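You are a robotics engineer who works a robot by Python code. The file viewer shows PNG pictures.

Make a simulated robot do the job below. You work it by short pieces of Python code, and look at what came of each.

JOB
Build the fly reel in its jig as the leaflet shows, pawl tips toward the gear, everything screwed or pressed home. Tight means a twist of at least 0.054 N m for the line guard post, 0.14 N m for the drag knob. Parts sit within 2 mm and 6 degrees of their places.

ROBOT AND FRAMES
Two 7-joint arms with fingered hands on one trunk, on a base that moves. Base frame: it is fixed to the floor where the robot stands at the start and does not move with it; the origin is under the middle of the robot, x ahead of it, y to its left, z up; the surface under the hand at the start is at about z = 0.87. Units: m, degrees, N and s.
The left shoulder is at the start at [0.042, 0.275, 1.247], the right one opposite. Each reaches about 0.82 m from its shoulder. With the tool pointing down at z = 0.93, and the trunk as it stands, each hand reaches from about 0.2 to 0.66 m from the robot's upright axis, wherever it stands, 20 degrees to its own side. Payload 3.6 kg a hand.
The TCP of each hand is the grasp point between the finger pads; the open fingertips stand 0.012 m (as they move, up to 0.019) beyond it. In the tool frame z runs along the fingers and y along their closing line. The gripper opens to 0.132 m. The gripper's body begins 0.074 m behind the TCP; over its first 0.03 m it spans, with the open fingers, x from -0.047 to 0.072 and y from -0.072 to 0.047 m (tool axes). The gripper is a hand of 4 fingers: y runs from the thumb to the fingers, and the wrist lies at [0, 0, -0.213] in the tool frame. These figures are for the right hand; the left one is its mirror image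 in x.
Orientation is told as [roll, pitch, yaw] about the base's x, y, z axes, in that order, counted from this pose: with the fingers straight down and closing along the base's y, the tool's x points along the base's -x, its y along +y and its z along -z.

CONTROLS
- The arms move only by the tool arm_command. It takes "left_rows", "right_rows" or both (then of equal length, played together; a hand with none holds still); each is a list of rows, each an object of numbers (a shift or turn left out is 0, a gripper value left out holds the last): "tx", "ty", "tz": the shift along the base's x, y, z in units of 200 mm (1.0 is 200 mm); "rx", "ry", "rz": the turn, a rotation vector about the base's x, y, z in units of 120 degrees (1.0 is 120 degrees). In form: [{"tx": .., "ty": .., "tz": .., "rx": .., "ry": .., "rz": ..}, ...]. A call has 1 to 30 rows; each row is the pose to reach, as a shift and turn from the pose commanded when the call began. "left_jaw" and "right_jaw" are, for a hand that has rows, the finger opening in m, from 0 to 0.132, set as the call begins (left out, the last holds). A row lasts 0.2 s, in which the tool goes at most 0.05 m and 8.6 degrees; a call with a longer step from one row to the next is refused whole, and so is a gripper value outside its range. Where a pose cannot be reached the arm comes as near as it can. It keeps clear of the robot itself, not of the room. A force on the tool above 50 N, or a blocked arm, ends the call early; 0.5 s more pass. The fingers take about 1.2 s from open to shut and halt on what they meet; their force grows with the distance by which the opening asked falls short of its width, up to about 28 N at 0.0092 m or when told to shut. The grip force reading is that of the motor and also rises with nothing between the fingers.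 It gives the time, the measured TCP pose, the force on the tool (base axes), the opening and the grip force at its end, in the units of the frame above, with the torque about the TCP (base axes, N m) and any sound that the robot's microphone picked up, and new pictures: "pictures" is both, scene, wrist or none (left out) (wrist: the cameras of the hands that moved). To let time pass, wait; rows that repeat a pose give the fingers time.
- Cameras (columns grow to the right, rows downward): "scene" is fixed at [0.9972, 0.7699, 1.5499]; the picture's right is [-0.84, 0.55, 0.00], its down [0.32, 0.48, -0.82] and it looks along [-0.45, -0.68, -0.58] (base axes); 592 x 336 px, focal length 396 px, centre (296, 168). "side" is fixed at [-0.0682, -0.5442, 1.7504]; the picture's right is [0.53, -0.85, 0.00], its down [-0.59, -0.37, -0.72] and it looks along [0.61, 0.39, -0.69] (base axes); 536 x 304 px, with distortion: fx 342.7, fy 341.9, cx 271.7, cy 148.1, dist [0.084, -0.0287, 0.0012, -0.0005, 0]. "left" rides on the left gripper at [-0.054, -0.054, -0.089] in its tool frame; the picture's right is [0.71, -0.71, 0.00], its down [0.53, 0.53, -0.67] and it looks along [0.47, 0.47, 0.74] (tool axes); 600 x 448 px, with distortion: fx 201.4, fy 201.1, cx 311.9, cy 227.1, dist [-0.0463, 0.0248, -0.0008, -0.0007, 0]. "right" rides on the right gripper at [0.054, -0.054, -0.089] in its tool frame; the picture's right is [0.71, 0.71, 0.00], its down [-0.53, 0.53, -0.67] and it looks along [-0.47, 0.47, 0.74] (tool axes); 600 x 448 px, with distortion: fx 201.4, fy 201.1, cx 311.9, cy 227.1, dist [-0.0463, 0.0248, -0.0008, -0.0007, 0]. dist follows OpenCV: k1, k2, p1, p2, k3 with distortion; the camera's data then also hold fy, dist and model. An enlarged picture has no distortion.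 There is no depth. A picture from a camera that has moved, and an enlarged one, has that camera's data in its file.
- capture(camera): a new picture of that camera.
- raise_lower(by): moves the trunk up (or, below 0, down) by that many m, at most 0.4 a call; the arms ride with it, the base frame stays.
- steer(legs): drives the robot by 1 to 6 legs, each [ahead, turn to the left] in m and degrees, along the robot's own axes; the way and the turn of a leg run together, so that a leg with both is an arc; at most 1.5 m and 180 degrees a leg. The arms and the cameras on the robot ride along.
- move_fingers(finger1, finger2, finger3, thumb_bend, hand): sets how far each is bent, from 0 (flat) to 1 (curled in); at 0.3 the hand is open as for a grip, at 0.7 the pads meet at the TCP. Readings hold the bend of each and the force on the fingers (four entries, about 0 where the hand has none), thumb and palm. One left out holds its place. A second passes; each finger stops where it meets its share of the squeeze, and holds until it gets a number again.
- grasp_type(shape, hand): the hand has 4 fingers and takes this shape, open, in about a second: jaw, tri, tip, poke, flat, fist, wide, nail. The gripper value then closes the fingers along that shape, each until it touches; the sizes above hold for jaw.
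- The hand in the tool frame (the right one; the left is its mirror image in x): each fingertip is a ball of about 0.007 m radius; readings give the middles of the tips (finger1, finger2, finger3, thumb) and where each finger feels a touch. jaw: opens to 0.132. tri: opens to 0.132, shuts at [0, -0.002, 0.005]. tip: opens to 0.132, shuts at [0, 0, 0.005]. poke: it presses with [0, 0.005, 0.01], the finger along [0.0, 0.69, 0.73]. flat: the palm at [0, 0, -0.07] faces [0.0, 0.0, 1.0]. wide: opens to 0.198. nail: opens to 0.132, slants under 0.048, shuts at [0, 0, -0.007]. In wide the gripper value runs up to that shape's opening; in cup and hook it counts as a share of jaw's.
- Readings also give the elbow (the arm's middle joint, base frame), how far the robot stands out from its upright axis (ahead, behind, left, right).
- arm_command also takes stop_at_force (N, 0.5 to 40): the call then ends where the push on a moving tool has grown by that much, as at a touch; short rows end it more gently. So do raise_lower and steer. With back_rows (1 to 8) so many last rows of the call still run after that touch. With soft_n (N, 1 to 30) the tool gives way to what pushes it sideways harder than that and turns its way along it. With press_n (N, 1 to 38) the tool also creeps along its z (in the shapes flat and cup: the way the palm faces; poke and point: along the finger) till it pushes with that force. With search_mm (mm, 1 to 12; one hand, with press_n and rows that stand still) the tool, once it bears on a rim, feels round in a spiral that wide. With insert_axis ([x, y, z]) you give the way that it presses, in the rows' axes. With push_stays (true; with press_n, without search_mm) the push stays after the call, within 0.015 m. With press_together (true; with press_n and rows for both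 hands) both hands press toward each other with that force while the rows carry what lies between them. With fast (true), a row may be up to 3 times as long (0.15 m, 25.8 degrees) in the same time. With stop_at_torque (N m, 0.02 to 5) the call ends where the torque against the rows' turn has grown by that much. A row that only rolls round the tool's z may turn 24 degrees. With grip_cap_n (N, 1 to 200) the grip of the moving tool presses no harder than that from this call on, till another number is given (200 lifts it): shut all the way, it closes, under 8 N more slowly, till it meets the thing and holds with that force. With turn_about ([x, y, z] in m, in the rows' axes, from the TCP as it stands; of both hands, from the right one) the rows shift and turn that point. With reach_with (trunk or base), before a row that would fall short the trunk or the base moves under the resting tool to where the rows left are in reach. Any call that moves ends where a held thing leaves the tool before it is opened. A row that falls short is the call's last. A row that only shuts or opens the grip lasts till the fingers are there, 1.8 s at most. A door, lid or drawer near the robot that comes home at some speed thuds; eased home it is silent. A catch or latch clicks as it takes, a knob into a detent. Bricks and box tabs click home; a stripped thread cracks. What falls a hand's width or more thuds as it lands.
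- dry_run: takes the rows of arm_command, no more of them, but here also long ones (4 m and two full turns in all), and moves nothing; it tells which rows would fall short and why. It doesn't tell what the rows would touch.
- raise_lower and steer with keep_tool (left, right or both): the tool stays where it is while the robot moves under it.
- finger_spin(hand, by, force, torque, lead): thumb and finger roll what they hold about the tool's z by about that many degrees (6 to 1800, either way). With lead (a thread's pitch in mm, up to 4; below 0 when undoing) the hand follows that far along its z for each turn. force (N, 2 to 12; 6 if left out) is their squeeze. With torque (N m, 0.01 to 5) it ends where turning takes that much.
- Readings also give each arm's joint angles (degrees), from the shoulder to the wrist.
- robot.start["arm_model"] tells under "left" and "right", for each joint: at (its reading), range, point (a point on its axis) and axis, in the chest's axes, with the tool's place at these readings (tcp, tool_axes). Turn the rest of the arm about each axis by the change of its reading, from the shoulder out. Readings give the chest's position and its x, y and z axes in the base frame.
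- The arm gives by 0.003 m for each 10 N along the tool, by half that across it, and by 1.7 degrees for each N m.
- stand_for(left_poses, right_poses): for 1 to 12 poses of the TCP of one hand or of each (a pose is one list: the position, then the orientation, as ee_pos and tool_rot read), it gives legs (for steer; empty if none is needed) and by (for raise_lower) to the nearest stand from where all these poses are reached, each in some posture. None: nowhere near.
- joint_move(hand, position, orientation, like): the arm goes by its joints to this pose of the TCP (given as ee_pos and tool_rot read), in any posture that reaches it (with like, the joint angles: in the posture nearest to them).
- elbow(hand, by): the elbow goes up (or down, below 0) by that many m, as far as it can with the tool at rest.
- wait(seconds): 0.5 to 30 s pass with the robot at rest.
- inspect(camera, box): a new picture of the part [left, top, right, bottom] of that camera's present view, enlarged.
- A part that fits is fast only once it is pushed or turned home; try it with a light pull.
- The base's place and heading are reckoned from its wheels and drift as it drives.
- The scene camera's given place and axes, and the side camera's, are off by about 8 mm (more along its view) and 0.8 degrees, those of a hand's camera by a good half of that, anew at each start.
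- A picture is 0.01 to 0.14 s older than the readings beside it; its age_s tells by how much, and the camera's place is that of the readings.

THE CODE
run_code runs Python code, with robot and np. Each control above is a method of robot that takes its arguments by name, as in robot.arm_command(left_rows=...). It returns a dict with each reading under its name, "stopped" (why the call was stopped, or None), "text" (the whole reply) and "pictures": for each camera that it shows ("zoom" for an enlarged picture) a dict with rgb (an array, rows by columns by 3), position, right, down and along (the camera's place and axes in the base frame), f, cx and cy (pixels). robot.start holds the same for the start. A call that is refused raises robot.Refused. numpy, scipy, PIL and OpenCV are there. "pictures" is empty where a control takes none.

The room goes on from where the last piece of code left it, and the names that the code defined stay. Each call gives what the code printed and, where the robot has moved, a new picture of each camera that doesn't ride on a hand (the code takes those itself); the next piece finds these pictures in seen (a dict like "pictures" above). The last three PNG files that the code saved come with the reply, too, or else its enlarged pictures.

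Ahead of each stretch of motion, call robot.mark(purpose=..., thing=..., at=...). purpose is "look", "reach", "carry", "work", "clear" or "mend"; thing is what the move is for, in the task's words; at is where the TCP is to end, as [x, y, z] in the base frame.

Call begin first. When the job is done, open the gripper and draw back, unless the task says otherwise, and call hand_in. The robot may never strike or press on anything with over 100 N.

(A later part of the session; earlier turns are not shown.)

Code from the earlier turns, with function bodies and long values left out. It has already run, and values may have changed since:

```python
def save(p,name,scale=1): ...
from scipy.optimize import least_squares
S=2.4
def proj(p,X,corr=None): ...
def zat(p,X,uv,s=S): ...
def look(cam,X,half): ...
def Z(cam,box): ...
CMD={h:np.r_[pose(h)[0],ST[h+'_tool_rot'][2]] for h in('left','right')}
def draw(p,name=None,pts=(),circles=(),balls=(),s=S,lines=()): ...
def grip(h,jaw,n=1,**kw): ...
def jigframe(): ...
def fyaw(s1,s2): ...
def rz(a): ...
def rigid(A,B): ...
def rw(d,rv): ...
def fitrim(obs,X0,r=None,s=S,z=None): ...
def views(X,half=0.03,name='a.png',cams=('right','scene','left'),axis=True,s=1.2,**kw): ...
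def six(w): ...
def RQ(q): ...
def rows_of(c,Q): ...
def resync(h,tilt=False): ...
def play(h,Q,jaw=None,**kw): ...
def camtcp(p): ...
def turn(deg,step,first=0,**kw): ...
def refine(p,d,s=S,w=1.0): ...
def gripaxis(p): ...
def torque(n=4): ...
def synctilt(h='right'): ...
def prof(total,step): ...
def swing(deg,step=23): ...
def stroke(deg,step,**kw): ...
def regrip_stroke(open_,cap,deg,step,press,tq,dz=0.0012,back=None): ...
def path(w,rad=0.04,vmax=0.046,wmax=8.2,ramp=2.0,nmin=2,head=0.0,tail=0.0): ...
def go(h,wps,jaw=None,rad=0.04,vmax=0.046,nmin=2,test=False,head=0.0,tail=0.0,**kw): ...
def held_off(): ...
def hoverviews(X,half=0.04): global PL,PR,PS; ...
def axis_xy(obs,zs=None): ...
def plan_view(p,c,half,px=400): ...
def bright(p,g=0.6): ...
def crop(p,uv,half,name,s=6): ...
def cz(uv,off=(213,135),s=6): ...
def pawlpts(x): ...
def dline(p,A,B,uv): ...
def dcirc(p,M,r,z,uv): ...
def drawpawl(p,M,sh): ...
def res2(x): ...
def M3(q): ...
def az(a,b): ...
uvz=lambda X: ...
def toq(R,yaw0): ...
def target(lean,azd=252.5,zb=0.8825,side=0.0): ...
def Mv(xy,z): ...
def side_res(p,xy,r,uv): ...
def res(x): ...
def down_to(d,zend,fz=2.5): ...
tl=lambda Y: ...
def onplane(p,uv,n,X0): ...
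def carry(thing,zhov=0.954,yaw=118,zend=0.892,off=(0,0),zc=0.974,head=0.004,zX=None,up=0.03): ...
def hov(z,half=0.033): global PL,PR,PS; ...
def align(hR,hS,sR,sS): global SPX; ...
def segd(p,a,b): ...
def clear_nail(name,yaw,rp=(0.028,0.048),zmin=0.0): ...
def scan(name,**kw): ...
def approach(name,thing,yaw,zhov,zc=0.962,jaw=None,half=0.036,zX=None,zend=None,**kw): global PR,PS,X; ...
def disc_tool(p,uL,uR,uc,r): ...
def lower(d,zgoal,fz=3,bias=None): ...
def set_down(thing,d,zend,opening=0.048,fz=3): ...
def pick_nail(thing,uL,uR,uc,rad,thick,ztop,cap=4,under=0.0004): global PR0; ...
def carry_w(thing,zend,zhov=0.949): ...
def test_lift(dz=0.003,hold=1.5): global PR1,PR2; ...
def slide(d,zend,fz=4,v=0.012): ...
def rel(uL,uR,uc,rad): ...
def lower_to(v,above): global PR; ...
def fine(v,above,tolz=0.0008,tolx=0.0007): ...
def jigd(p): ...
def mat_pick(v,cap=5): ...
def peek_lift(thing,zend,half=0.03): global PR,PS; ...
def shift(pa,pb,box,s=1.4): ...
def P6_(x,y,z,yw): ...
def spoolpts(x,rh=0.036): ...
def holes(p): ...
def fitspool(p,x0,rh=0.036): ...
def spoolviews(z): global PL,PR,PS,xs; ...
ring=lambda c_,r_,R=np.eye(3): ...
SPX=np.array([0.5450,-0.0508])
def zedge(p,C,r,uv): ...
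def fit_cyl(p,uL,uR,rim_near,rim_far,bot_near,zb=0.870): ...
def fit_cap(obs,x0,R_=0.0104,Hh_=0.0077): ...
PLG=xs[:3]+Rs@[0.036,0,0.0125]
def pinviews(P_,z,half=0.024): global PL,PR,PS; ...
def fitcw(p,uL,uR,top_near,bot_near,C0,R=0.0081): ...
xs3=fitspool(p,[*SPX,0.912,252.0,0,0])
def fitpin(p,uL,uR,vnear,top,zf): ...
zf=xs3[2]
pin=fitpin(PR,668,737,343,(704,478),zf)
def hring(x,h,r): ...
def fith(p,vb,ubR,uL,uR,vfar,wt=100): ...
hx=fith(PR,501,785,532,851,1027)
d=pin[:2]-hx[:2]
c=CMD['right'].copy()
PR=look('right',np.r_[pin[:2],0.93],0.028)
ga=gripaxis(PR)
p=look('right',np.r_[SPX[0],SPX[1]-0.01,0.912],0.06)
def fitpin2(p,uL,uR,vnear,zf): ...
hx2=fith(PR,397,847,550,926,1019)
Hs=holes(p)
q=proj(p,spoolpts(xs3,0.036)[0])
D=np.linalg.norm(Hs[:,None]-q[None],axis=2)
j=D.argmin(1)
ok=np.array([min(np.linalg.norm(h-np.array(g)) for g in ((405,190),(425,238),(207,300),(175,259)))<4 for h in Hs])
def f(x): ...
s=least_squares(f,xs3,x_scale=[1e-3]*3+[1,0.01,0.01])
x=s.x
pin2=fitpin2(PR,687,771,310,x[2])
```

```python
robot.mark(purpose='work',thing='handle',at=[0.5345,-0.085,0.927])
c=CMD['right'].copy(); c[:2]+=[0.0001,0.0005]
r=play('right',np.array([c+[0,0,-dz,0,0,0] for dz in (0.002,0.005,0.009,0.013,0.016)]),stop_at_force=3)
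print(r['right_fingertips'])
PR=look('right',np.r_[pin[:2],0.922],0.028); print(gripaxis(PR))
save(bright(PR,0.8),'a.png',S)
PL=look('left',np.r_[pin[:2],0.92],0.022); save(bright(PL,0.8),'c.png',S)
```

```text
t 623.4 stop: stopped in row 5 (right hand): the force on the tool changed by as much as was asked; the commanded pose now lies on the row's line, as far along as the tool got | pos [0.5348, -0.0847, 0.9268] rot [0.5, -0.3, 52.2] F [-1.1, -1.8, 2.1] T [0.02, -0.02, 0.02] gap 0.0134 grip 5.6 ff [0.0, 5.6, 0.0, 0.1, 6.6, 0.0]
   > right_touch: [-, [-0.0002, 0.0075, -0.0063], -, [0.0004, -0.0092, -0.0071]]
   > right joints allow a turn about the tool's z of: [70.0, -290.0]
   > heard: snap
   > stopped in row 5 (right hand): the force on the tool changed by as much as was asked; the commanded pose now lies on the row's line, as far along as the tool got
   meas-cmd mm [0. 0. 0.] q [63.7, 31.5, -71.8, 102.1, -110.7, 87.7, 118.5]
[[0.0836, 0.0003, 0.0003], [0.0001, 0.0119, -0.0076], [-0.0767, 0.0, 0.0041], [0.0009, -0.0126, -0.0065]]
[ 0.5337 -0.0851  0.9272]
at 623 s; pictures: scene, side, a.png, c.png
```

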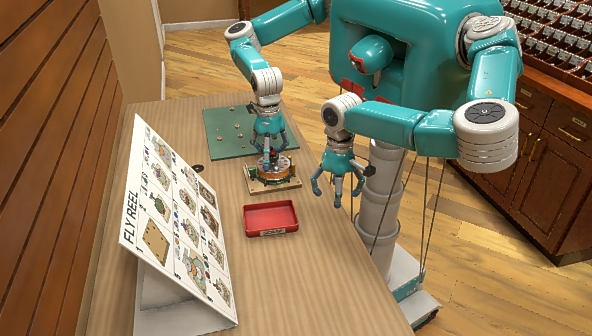

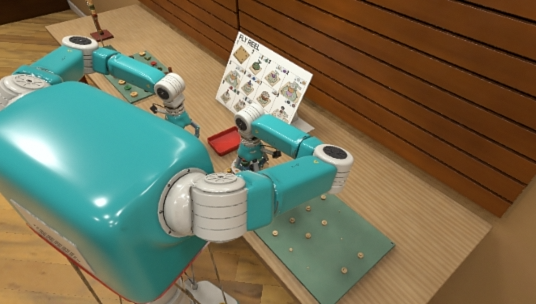

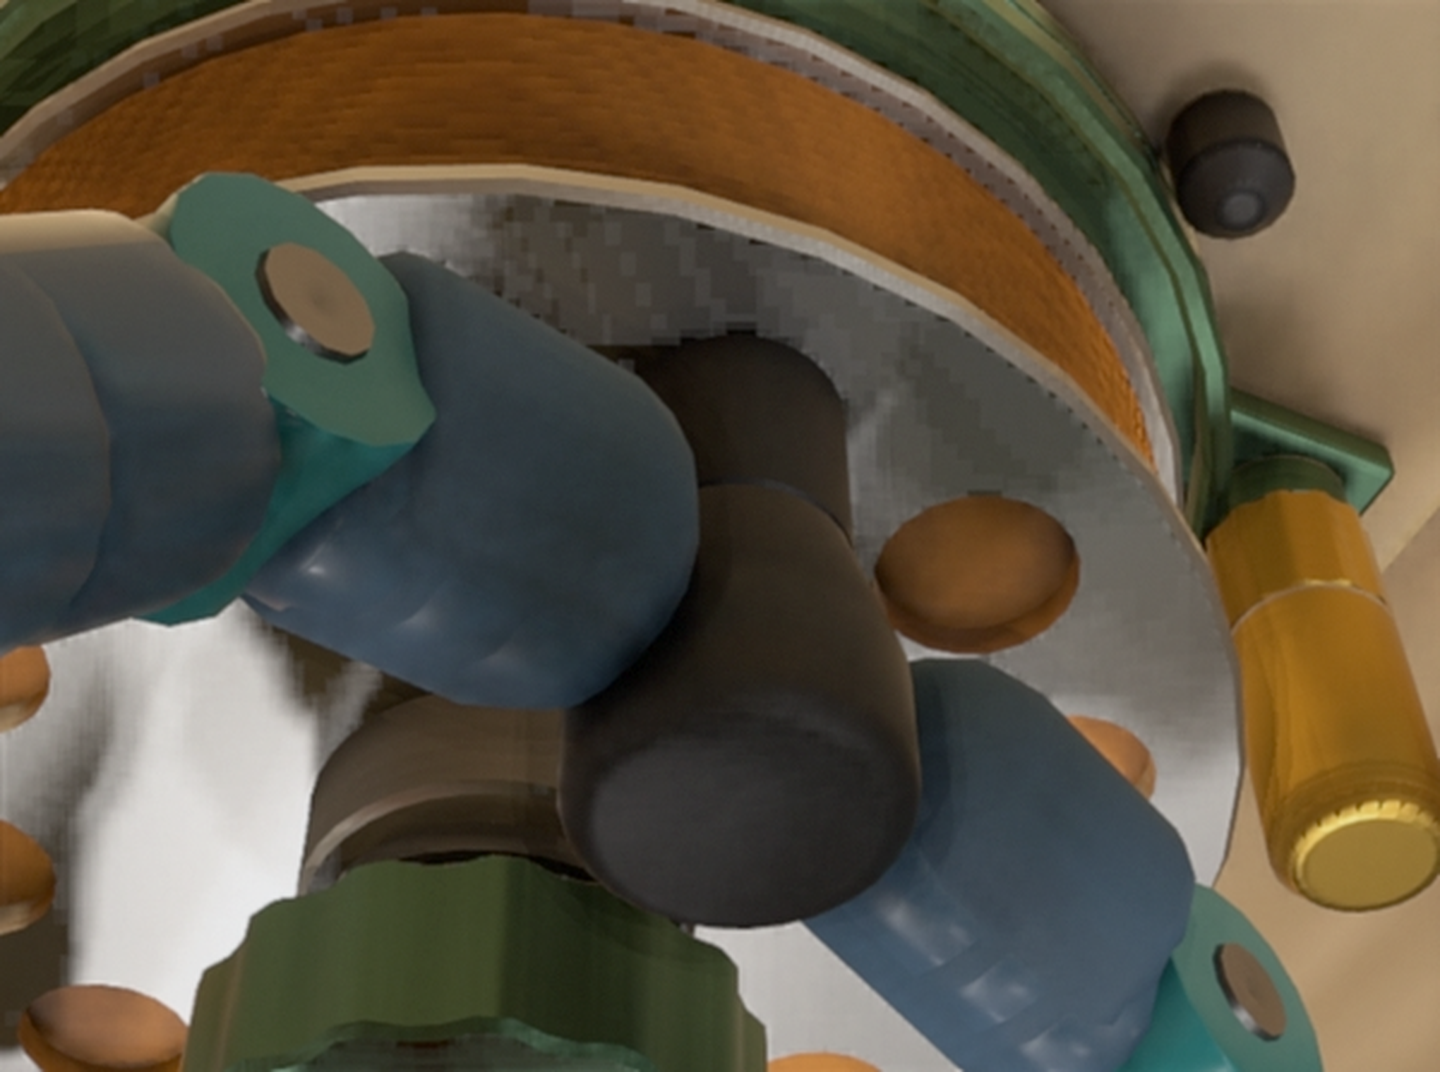

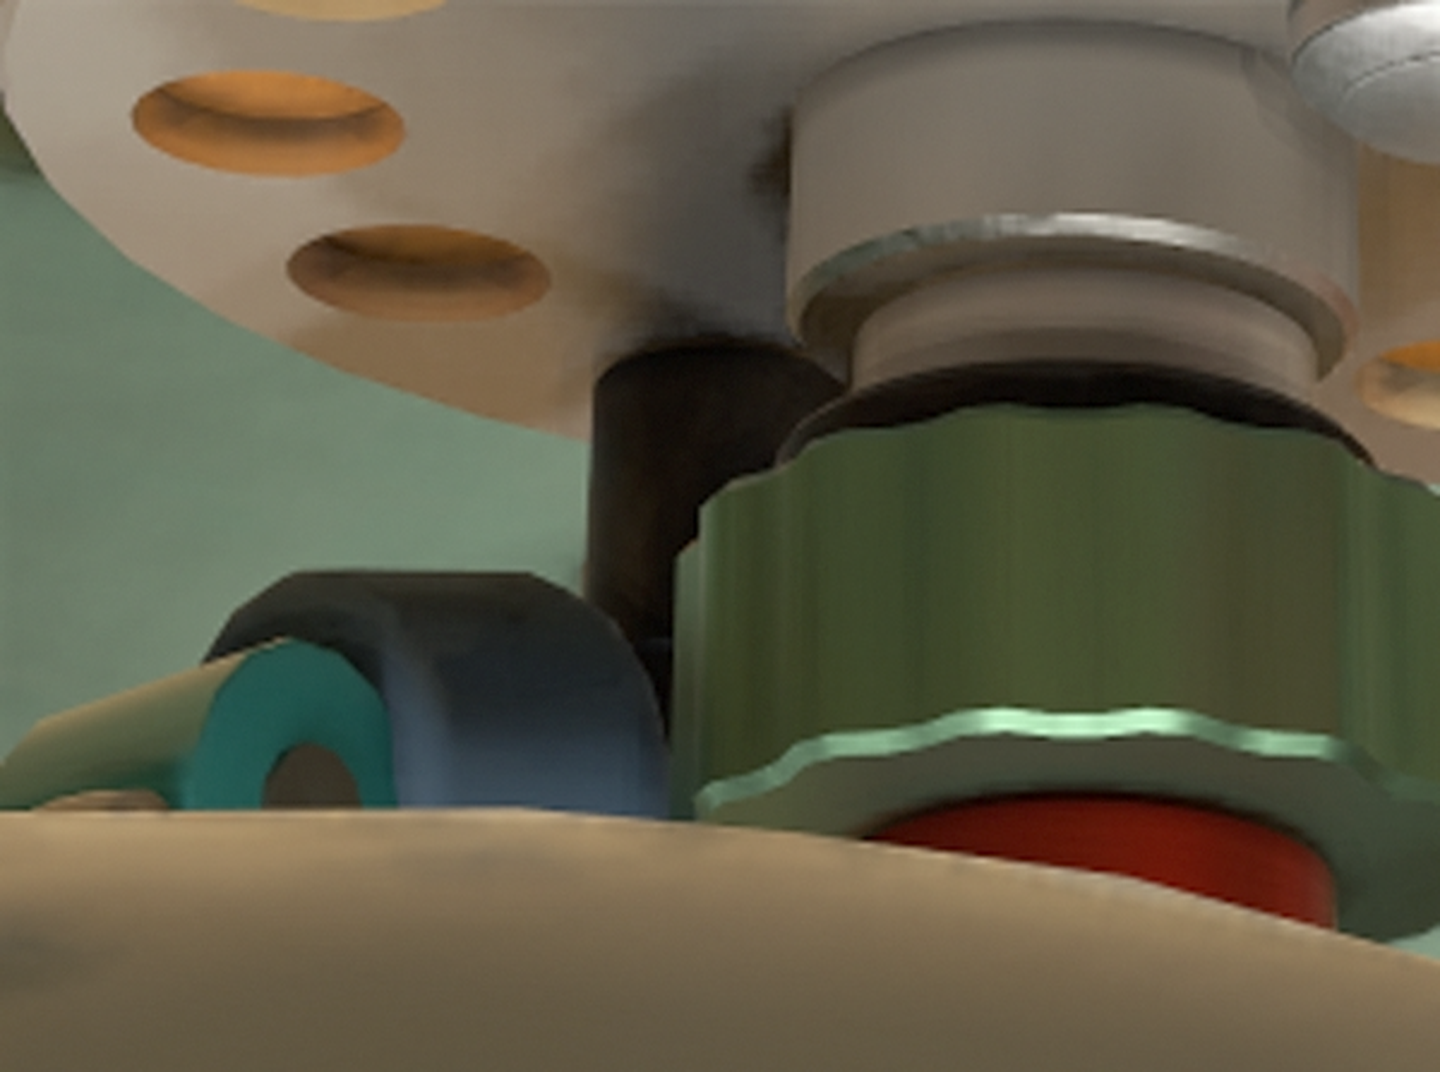

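```python
ga=gripaxis(PR)
p=look('right',np.r_[SPX[0],SPX[1]-0.01,0.912],0.055)
Hs=holes(p); q=proj(p,spoolpts(x,0.036)[0]); D=np.linalg.norm(Hs[:,None]-q[None],axis=2); j=D.argmin(1)
print(Hs.round(1), D.min(1).round(1))
hx3=fith(PR,335,845,558,921,927)
draw(bright(p,0.8),'a.png',pts=spoolpts(x,0.036)[0]);
PL2=look('left',np.r_[SPX,0.912],0.05)
xl=fitspool(PL2,x)
draw(bright(PL,0.7),'c.png',circles=[(np.r_[xl[:2]+0.036*np.array([np.cos(np.radians(xl[3])),np.sin(np.radians(xl[3]))]),xl[2]],0.0061)]);
```

```text
[[376.5 320.2]
 [251.1 119.9]] [ 2.9 27.3]
handle foot [ 0.5344 -0.0853  0.9126] tilt [ 0.1 -0.3] [-0.1  0.1  1.1 -1.   0.2 -1.9  0.2 -0.5]
n 4 rms 0.04 flange centre [ 0.5461 -0.0511  0.9141] long pin az 253.0 tilt deg [ 1.64 -0.73]
at 623 s; pictures: a.png, c.png
```

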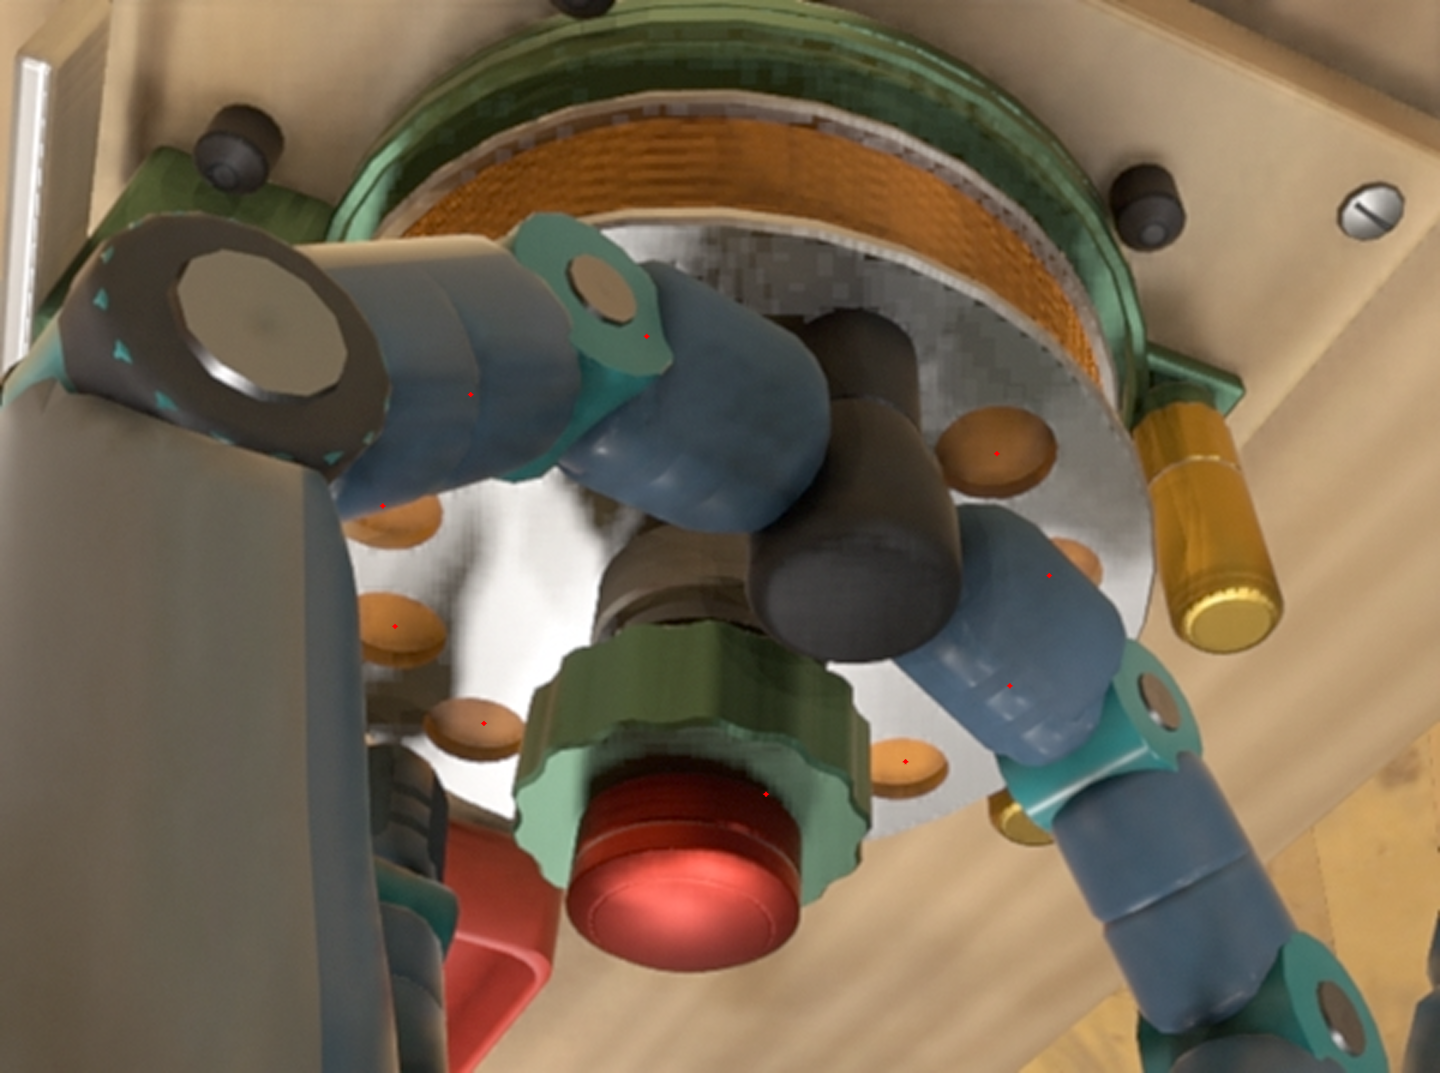

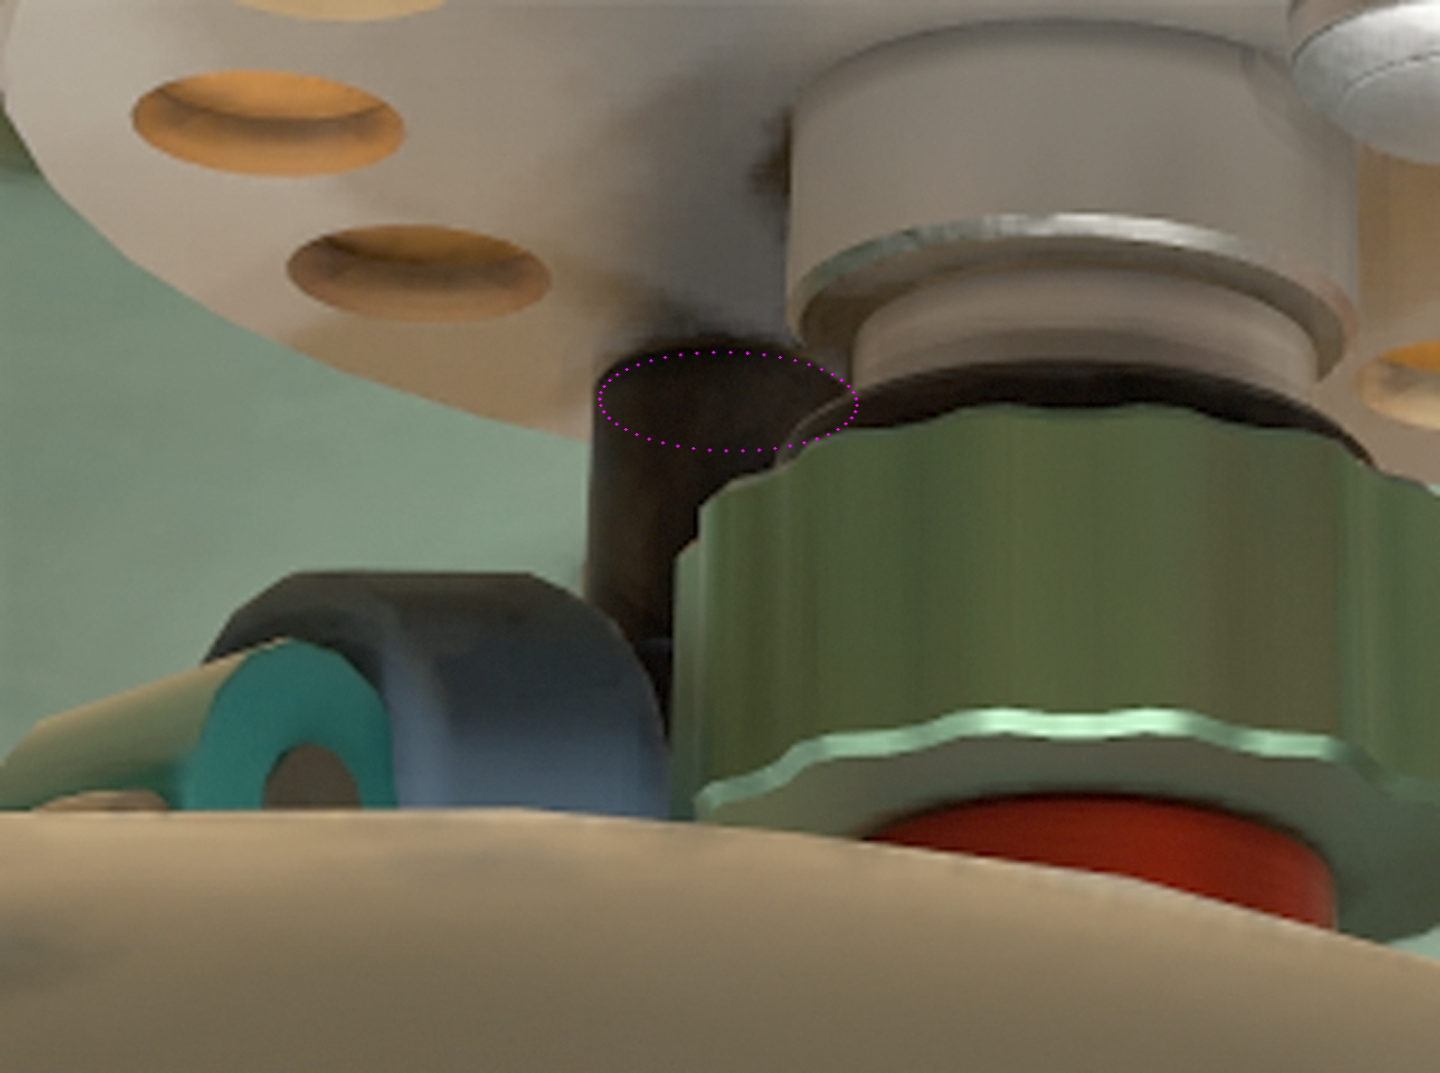

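```python
robot.mark(purpose='clear',thing='handle',at=[0.515,-0.17,1.02])
r=grip('right',0.026,grip_cap_n=200)
resync('right'); c=CMD['right'].copy()
Q=path([c,[c[0],c[1],0.972,52],[0.515,-0.17,1.02,52]],0.02,0.04,head=0.005,tail=0.008)
print(Q[:,:3].round(3))
k=int(np.argmax(Q[:,2]>0.96))+1
r=play('right',Q)
print(r['stopped'])
p=look('right',np.r_[SPX,0.915],0.065); xf=fitspool(p,x); save(bright(p,0.8),'a.png',S)
pS=look('scene',np.r_[SPX,0.91],0.06); save(bright(pS,0.8),'b.png',S)
pL=look('left',np.r_[SPX,0.905],0.06); save(bright(pL,0.8),'c.png',S)
```

```text
t 624.9 stop: None | pos [0.5343, -0.0845, 0.928] rot [0.6, -0.3, 52.2] F [0.2, 0.6, 0.4] T [0.01, -0.02, 0.0] gap 0.0257 grip 0.0 ff [0.1, 0.0, 0.1, 0.0, 0.0, 0.0]
   > left_mean force: [-0.06, -0.09, -0.1]
   > right_mean force: [-0.17, -0.75, 0.83]
   > right joints allow a turn about the tool's z of: [70.0, -290.0]
   tips mm [[91.8, 0.4, -5.0], [0.3, 19.9, -7.2], [-95.4, 0.3, -8.0], [0.1, -20.0, -7.0]]
[[ 0.534 -0.084  0.934]
 [ 0.534 -0.084  0.945]
 [ 0.534 -0.087  0.966]
 [ 0.528 -0.111  0.987]
 [ 0.522 -0.138  1.002]
 [ 0.518 -0.155  1.012]
 [ 0.516 -0.166  1.017]
 [ 0.515 -0.17   1.02 ]]
t 627.0 stop: None | pos [0.5156, -0.1719, 1.0179] rot [0.5, -0.1, 52.1] F [-0.1, 0.9, 0.0] T [0.0, -0.06, -0.01] gap 0.0257 grip 0.1 ff [0.0, 0.1, 0.1, 0.0, 0.0, 0.1]
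   > right joints allow a turn about the tool's z of: [60.0, -290.0]
   meas-cmd mm [ 0.6 -1.9 -2.1] q [65.4, 49.7, -62.4, 119.5, -99.1, 94.3, 118.0]
None
n 7 rms 0.07 flange centre [ 0.5454 -0.0501  0.9138] long pin az 252.9 tilt deg [0.13 0.12]
at 627 s; pictures: scene, side, a.png, b.png, c.png
```

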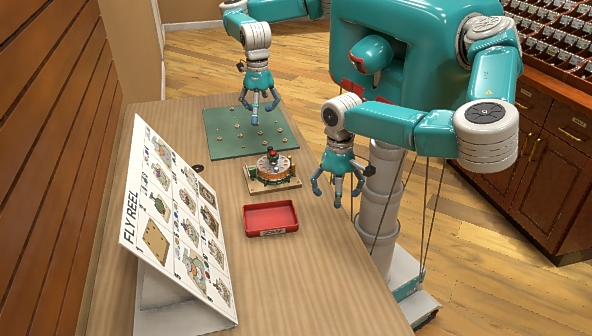

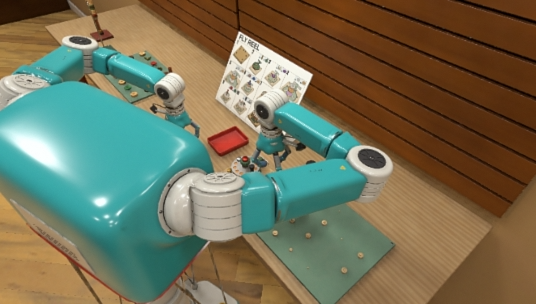

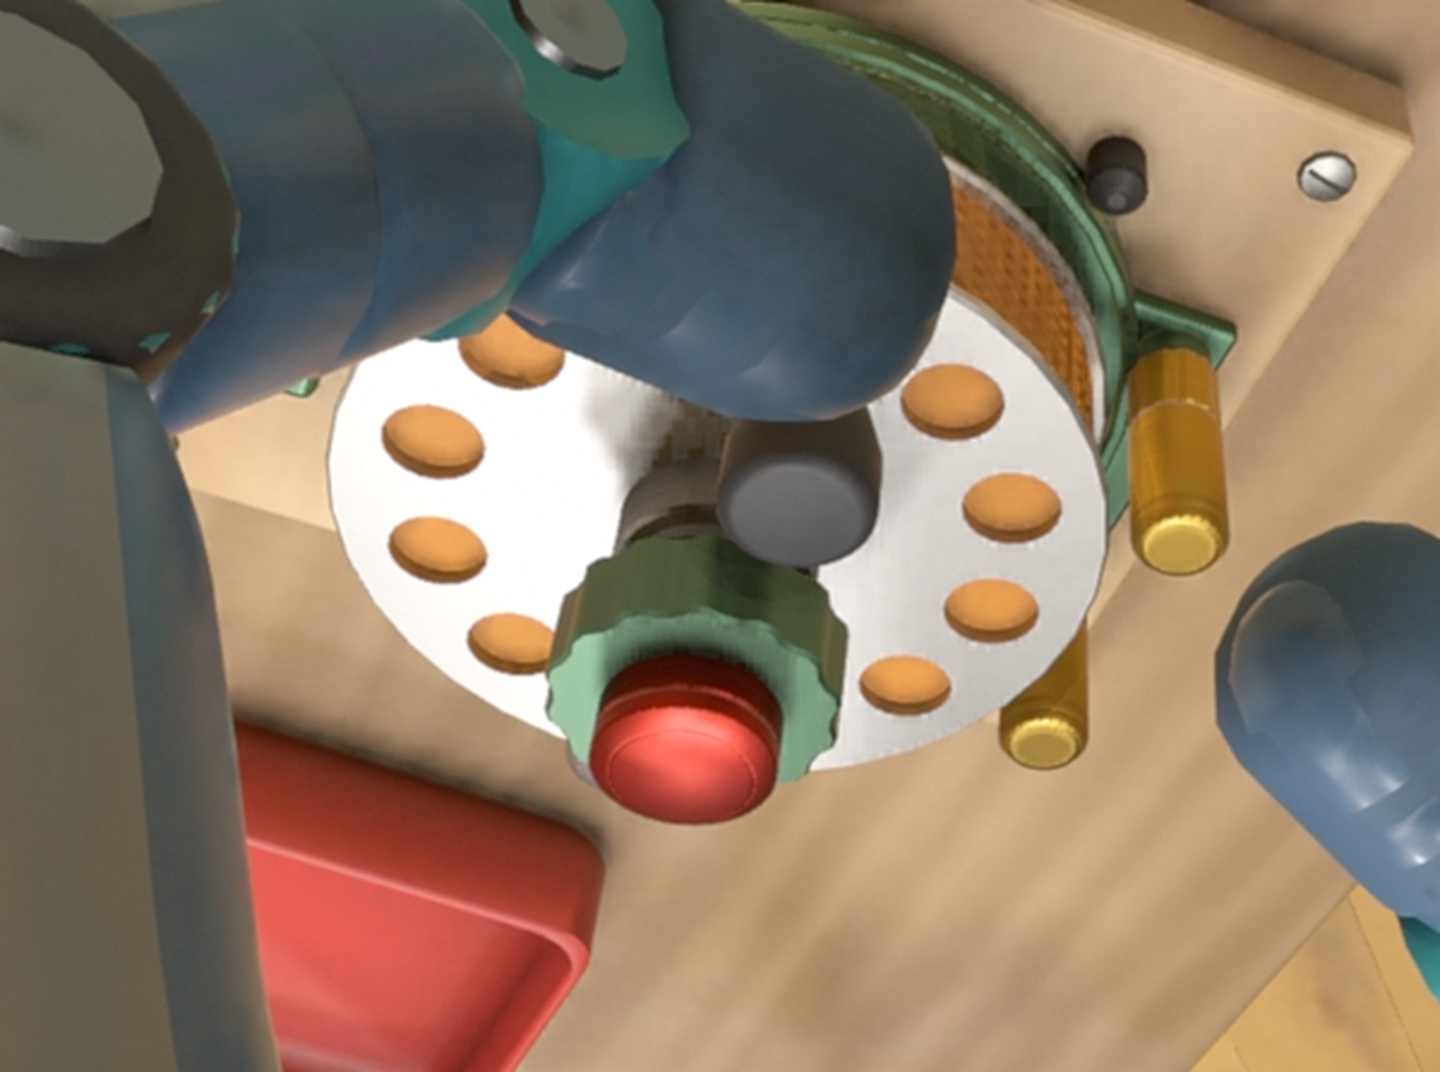

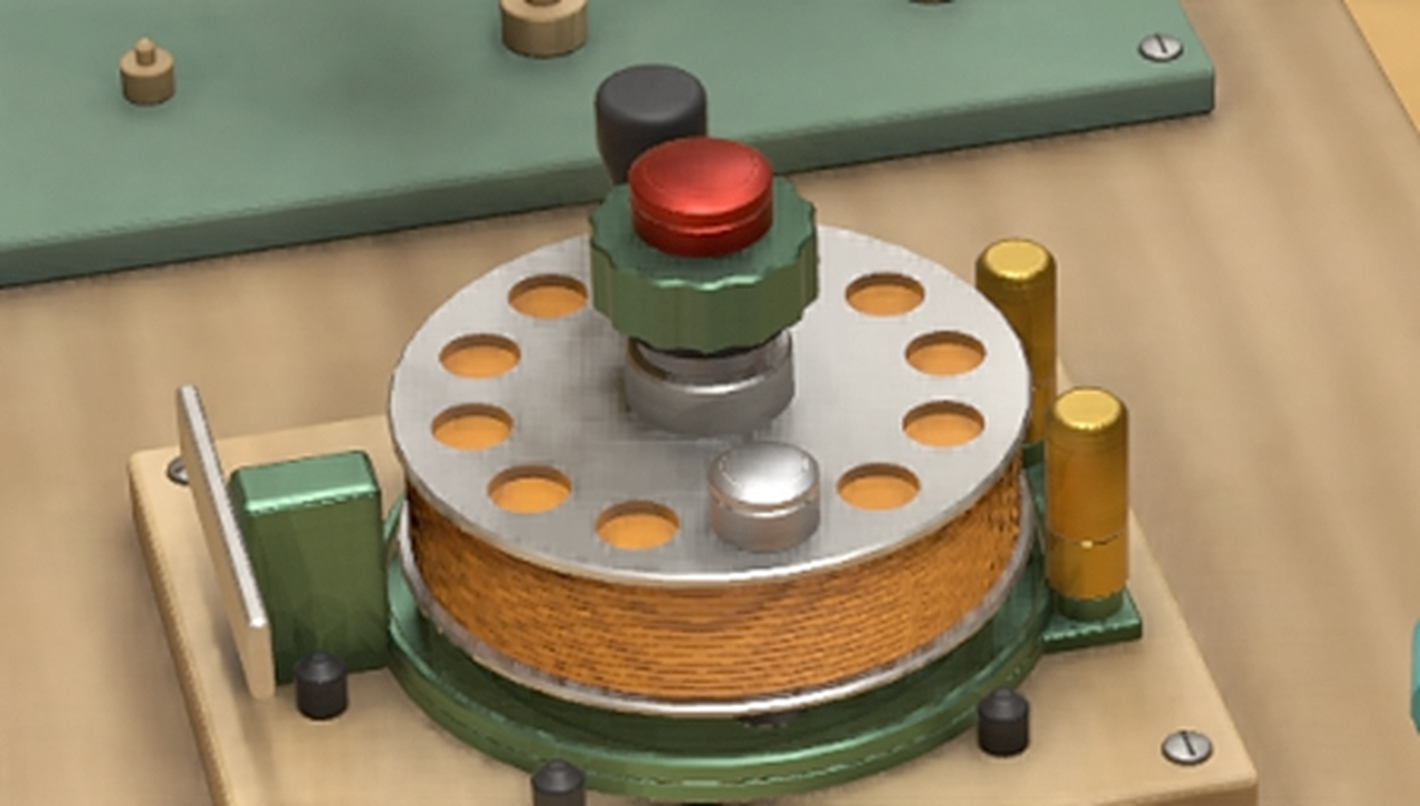

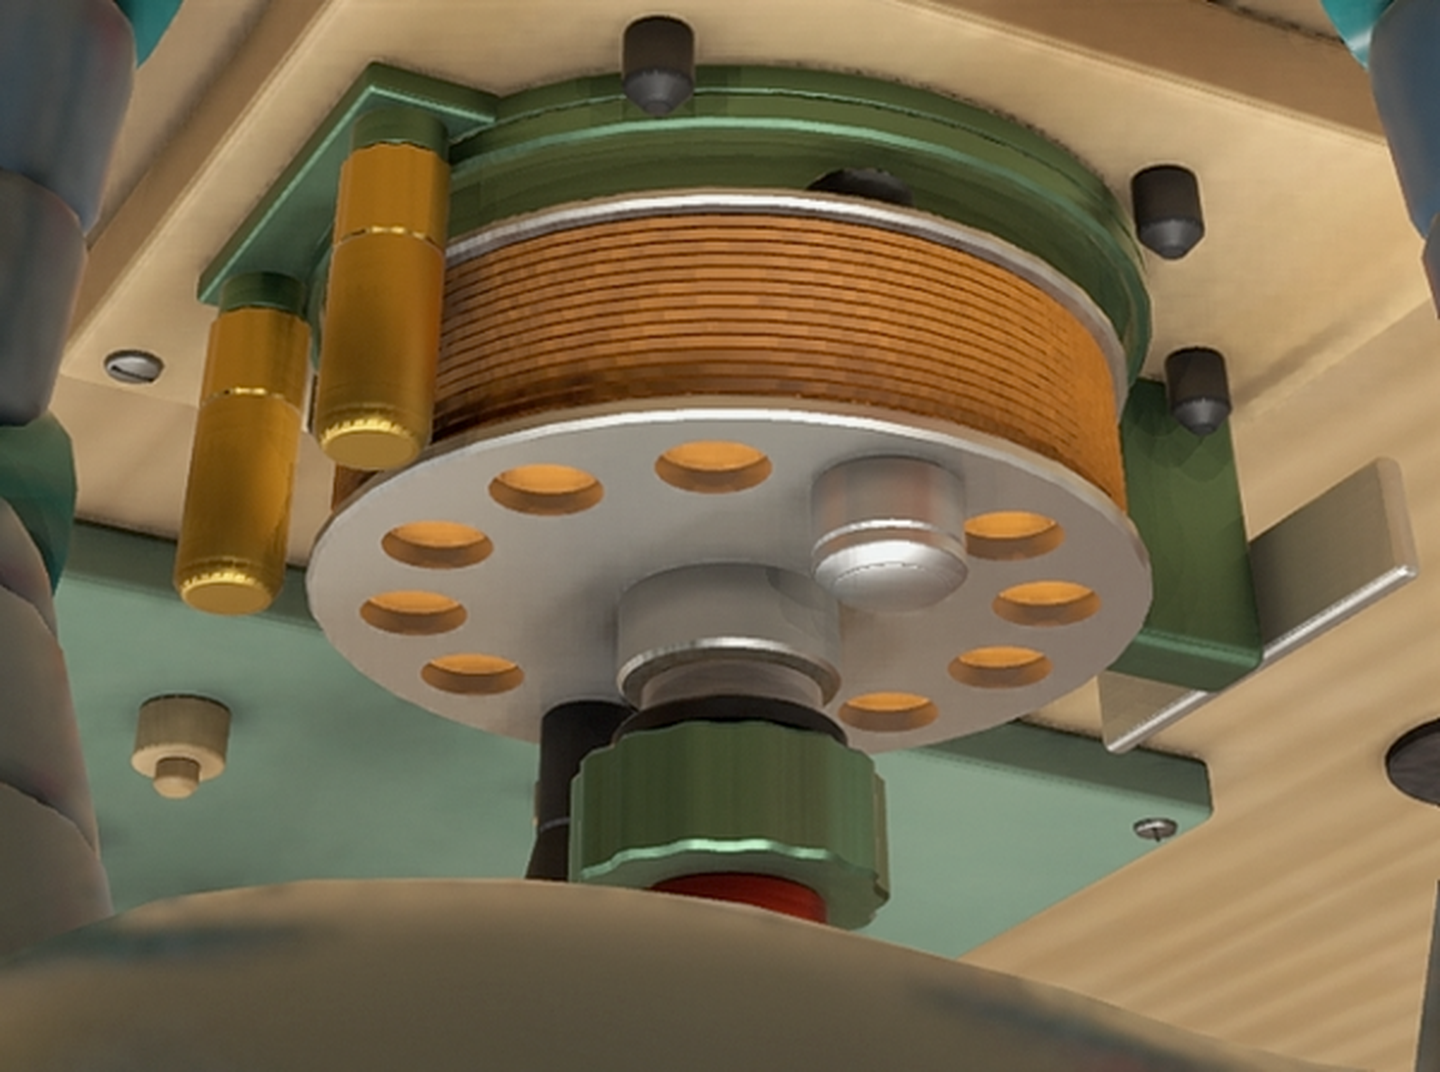

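```python
u=np.array([np.cos(np.radians(xf[3])),np.sin(np.radians(xf[3]))])
print('handle top z (scene)',zat(pS,np.r_[xf[:2]+0.036*u,0],(651,93)))
print('cw top z (scene)',zat(pS,np.r_[xf[:2]-0.036*u,0],(763,473)), 'flange hole z',zat(pS,np.r_[xf[:2]+0.036*np.array([np.cos(np.radians(xf[3]-150)),np.sin(np.radians(xf[3]-150))]),0],(878,486)))
a=Z('side',[222,28,316,136]); save(a,'a.png',2.2)
b=Z('scene',[115,110,245,330]); save(b,'b.png',2.6)
c_=Z('scene',[180,95,320,245]); save(c_,'c.png',2.6)
print(a['rgb'].shape,b['rgb'].shape,c_['rgb'].shape)
```

```text
handle top z (scene) 0.9432131339934567
cw top z (scene) 0.9220357653327582 flange hole z 0.9131104867381434
(306, 536, 3) (336, 592, 3) (336, 592, 3)
at 627 s; pictures: a.png, b.png, c.png
```

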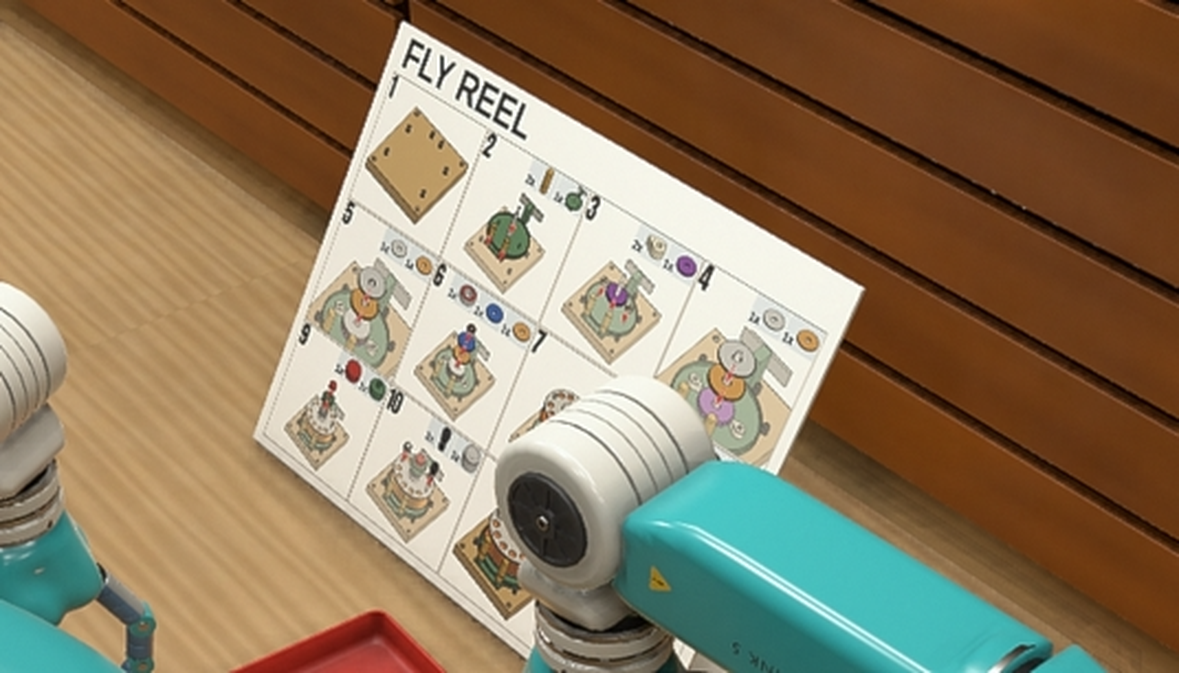

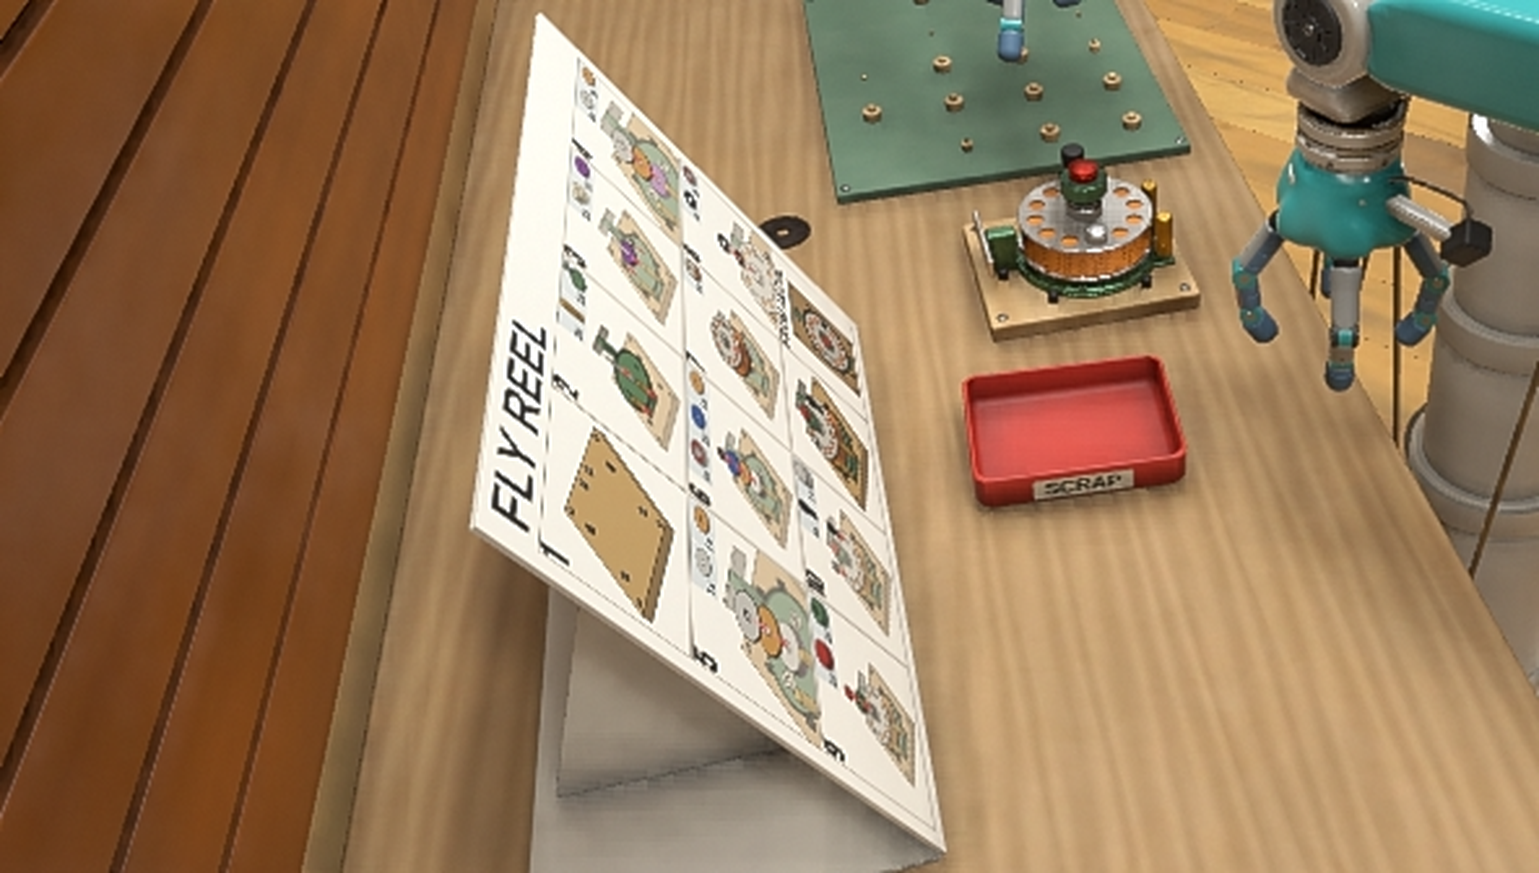

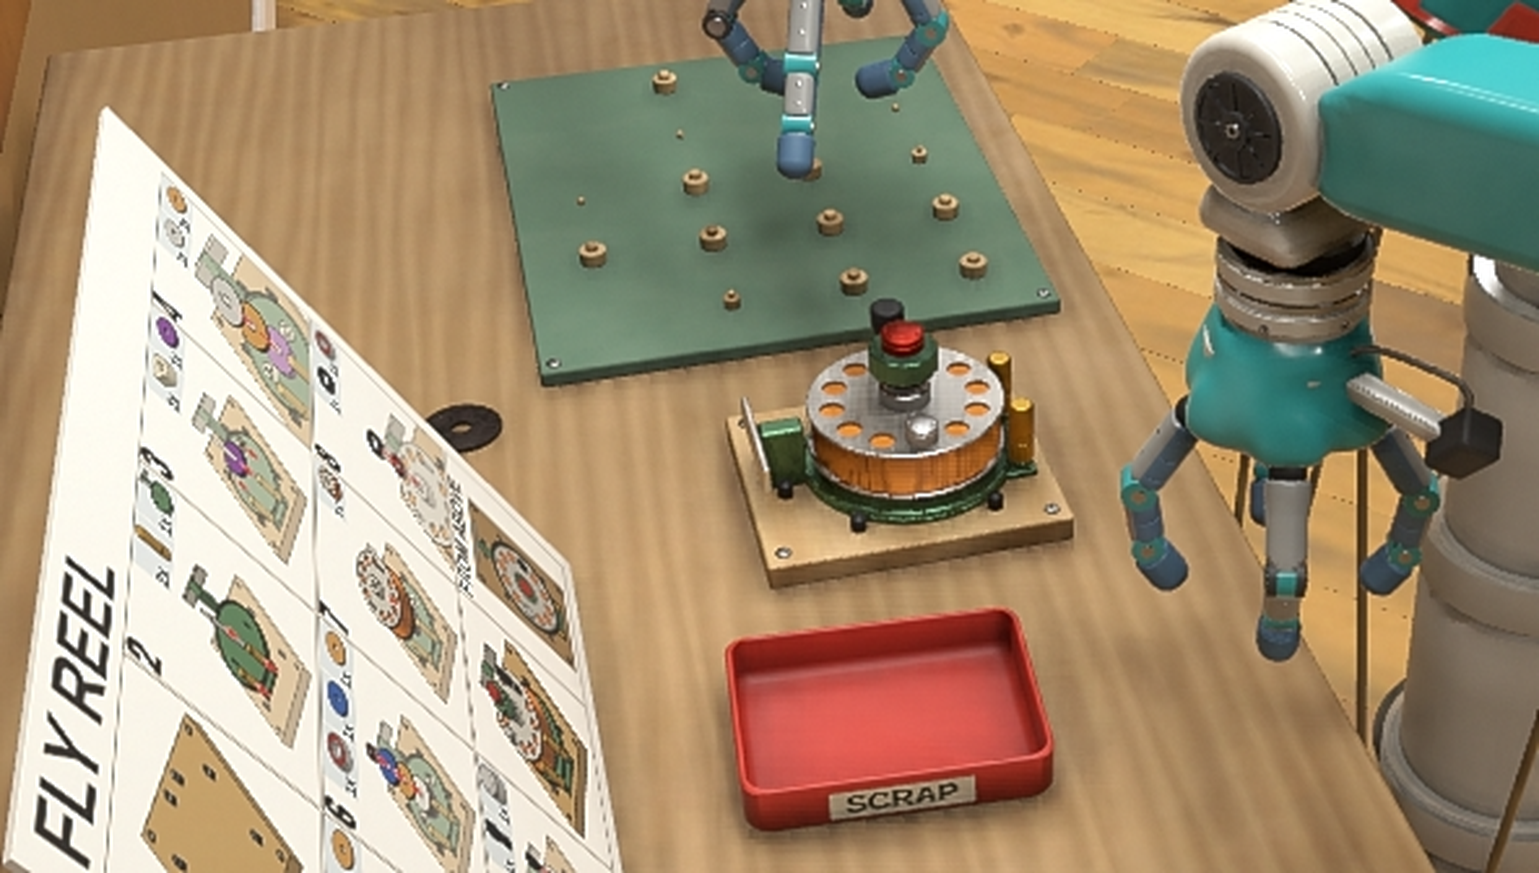

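```python
robot.mark(purpose='clear',thing='fly reel',at=[0.515,-0.17,1.02])
r=grip('right',0.09)
p=look('right',np.r_[SPX,0.91],0.075); xf2=fitspool(p,xf); save(bright(p,0.8),'a.png',S)
```

```text
t 628.3 stop: None | pos [0.5157, -0.1716, 1.0177] rot [0.6, 0.0, 52.1] F [-0.5, 0.1, -0.2] T [-0.01, 0.01, 0.02] gap 0.0884 grip 0.1 ff [0.0, 0.1, 0.0, 0.0, 0.0, 0.1]
   > left_mean force: [-0.03, 0.1, 0.36]
   > right_mean force: [-0.16, -0.18, 0.12]
   > right joints allow a turn about the tool's z of: [60.0, -290.0]
   tips mm [[94.1, -0.1, -6.7], [-0.2, 50.7, 5.3], [-95.4, 0.3, -8.0], [0.2, -51.3, 4.6]]
n 8 rms 0.07 flange centre [ 0.5455 -0.0502  0.9139] long pin az 252.8 tilt deg [ 0.12 -0.  ]
at 628 s; pictures: scene, side, a.png
```

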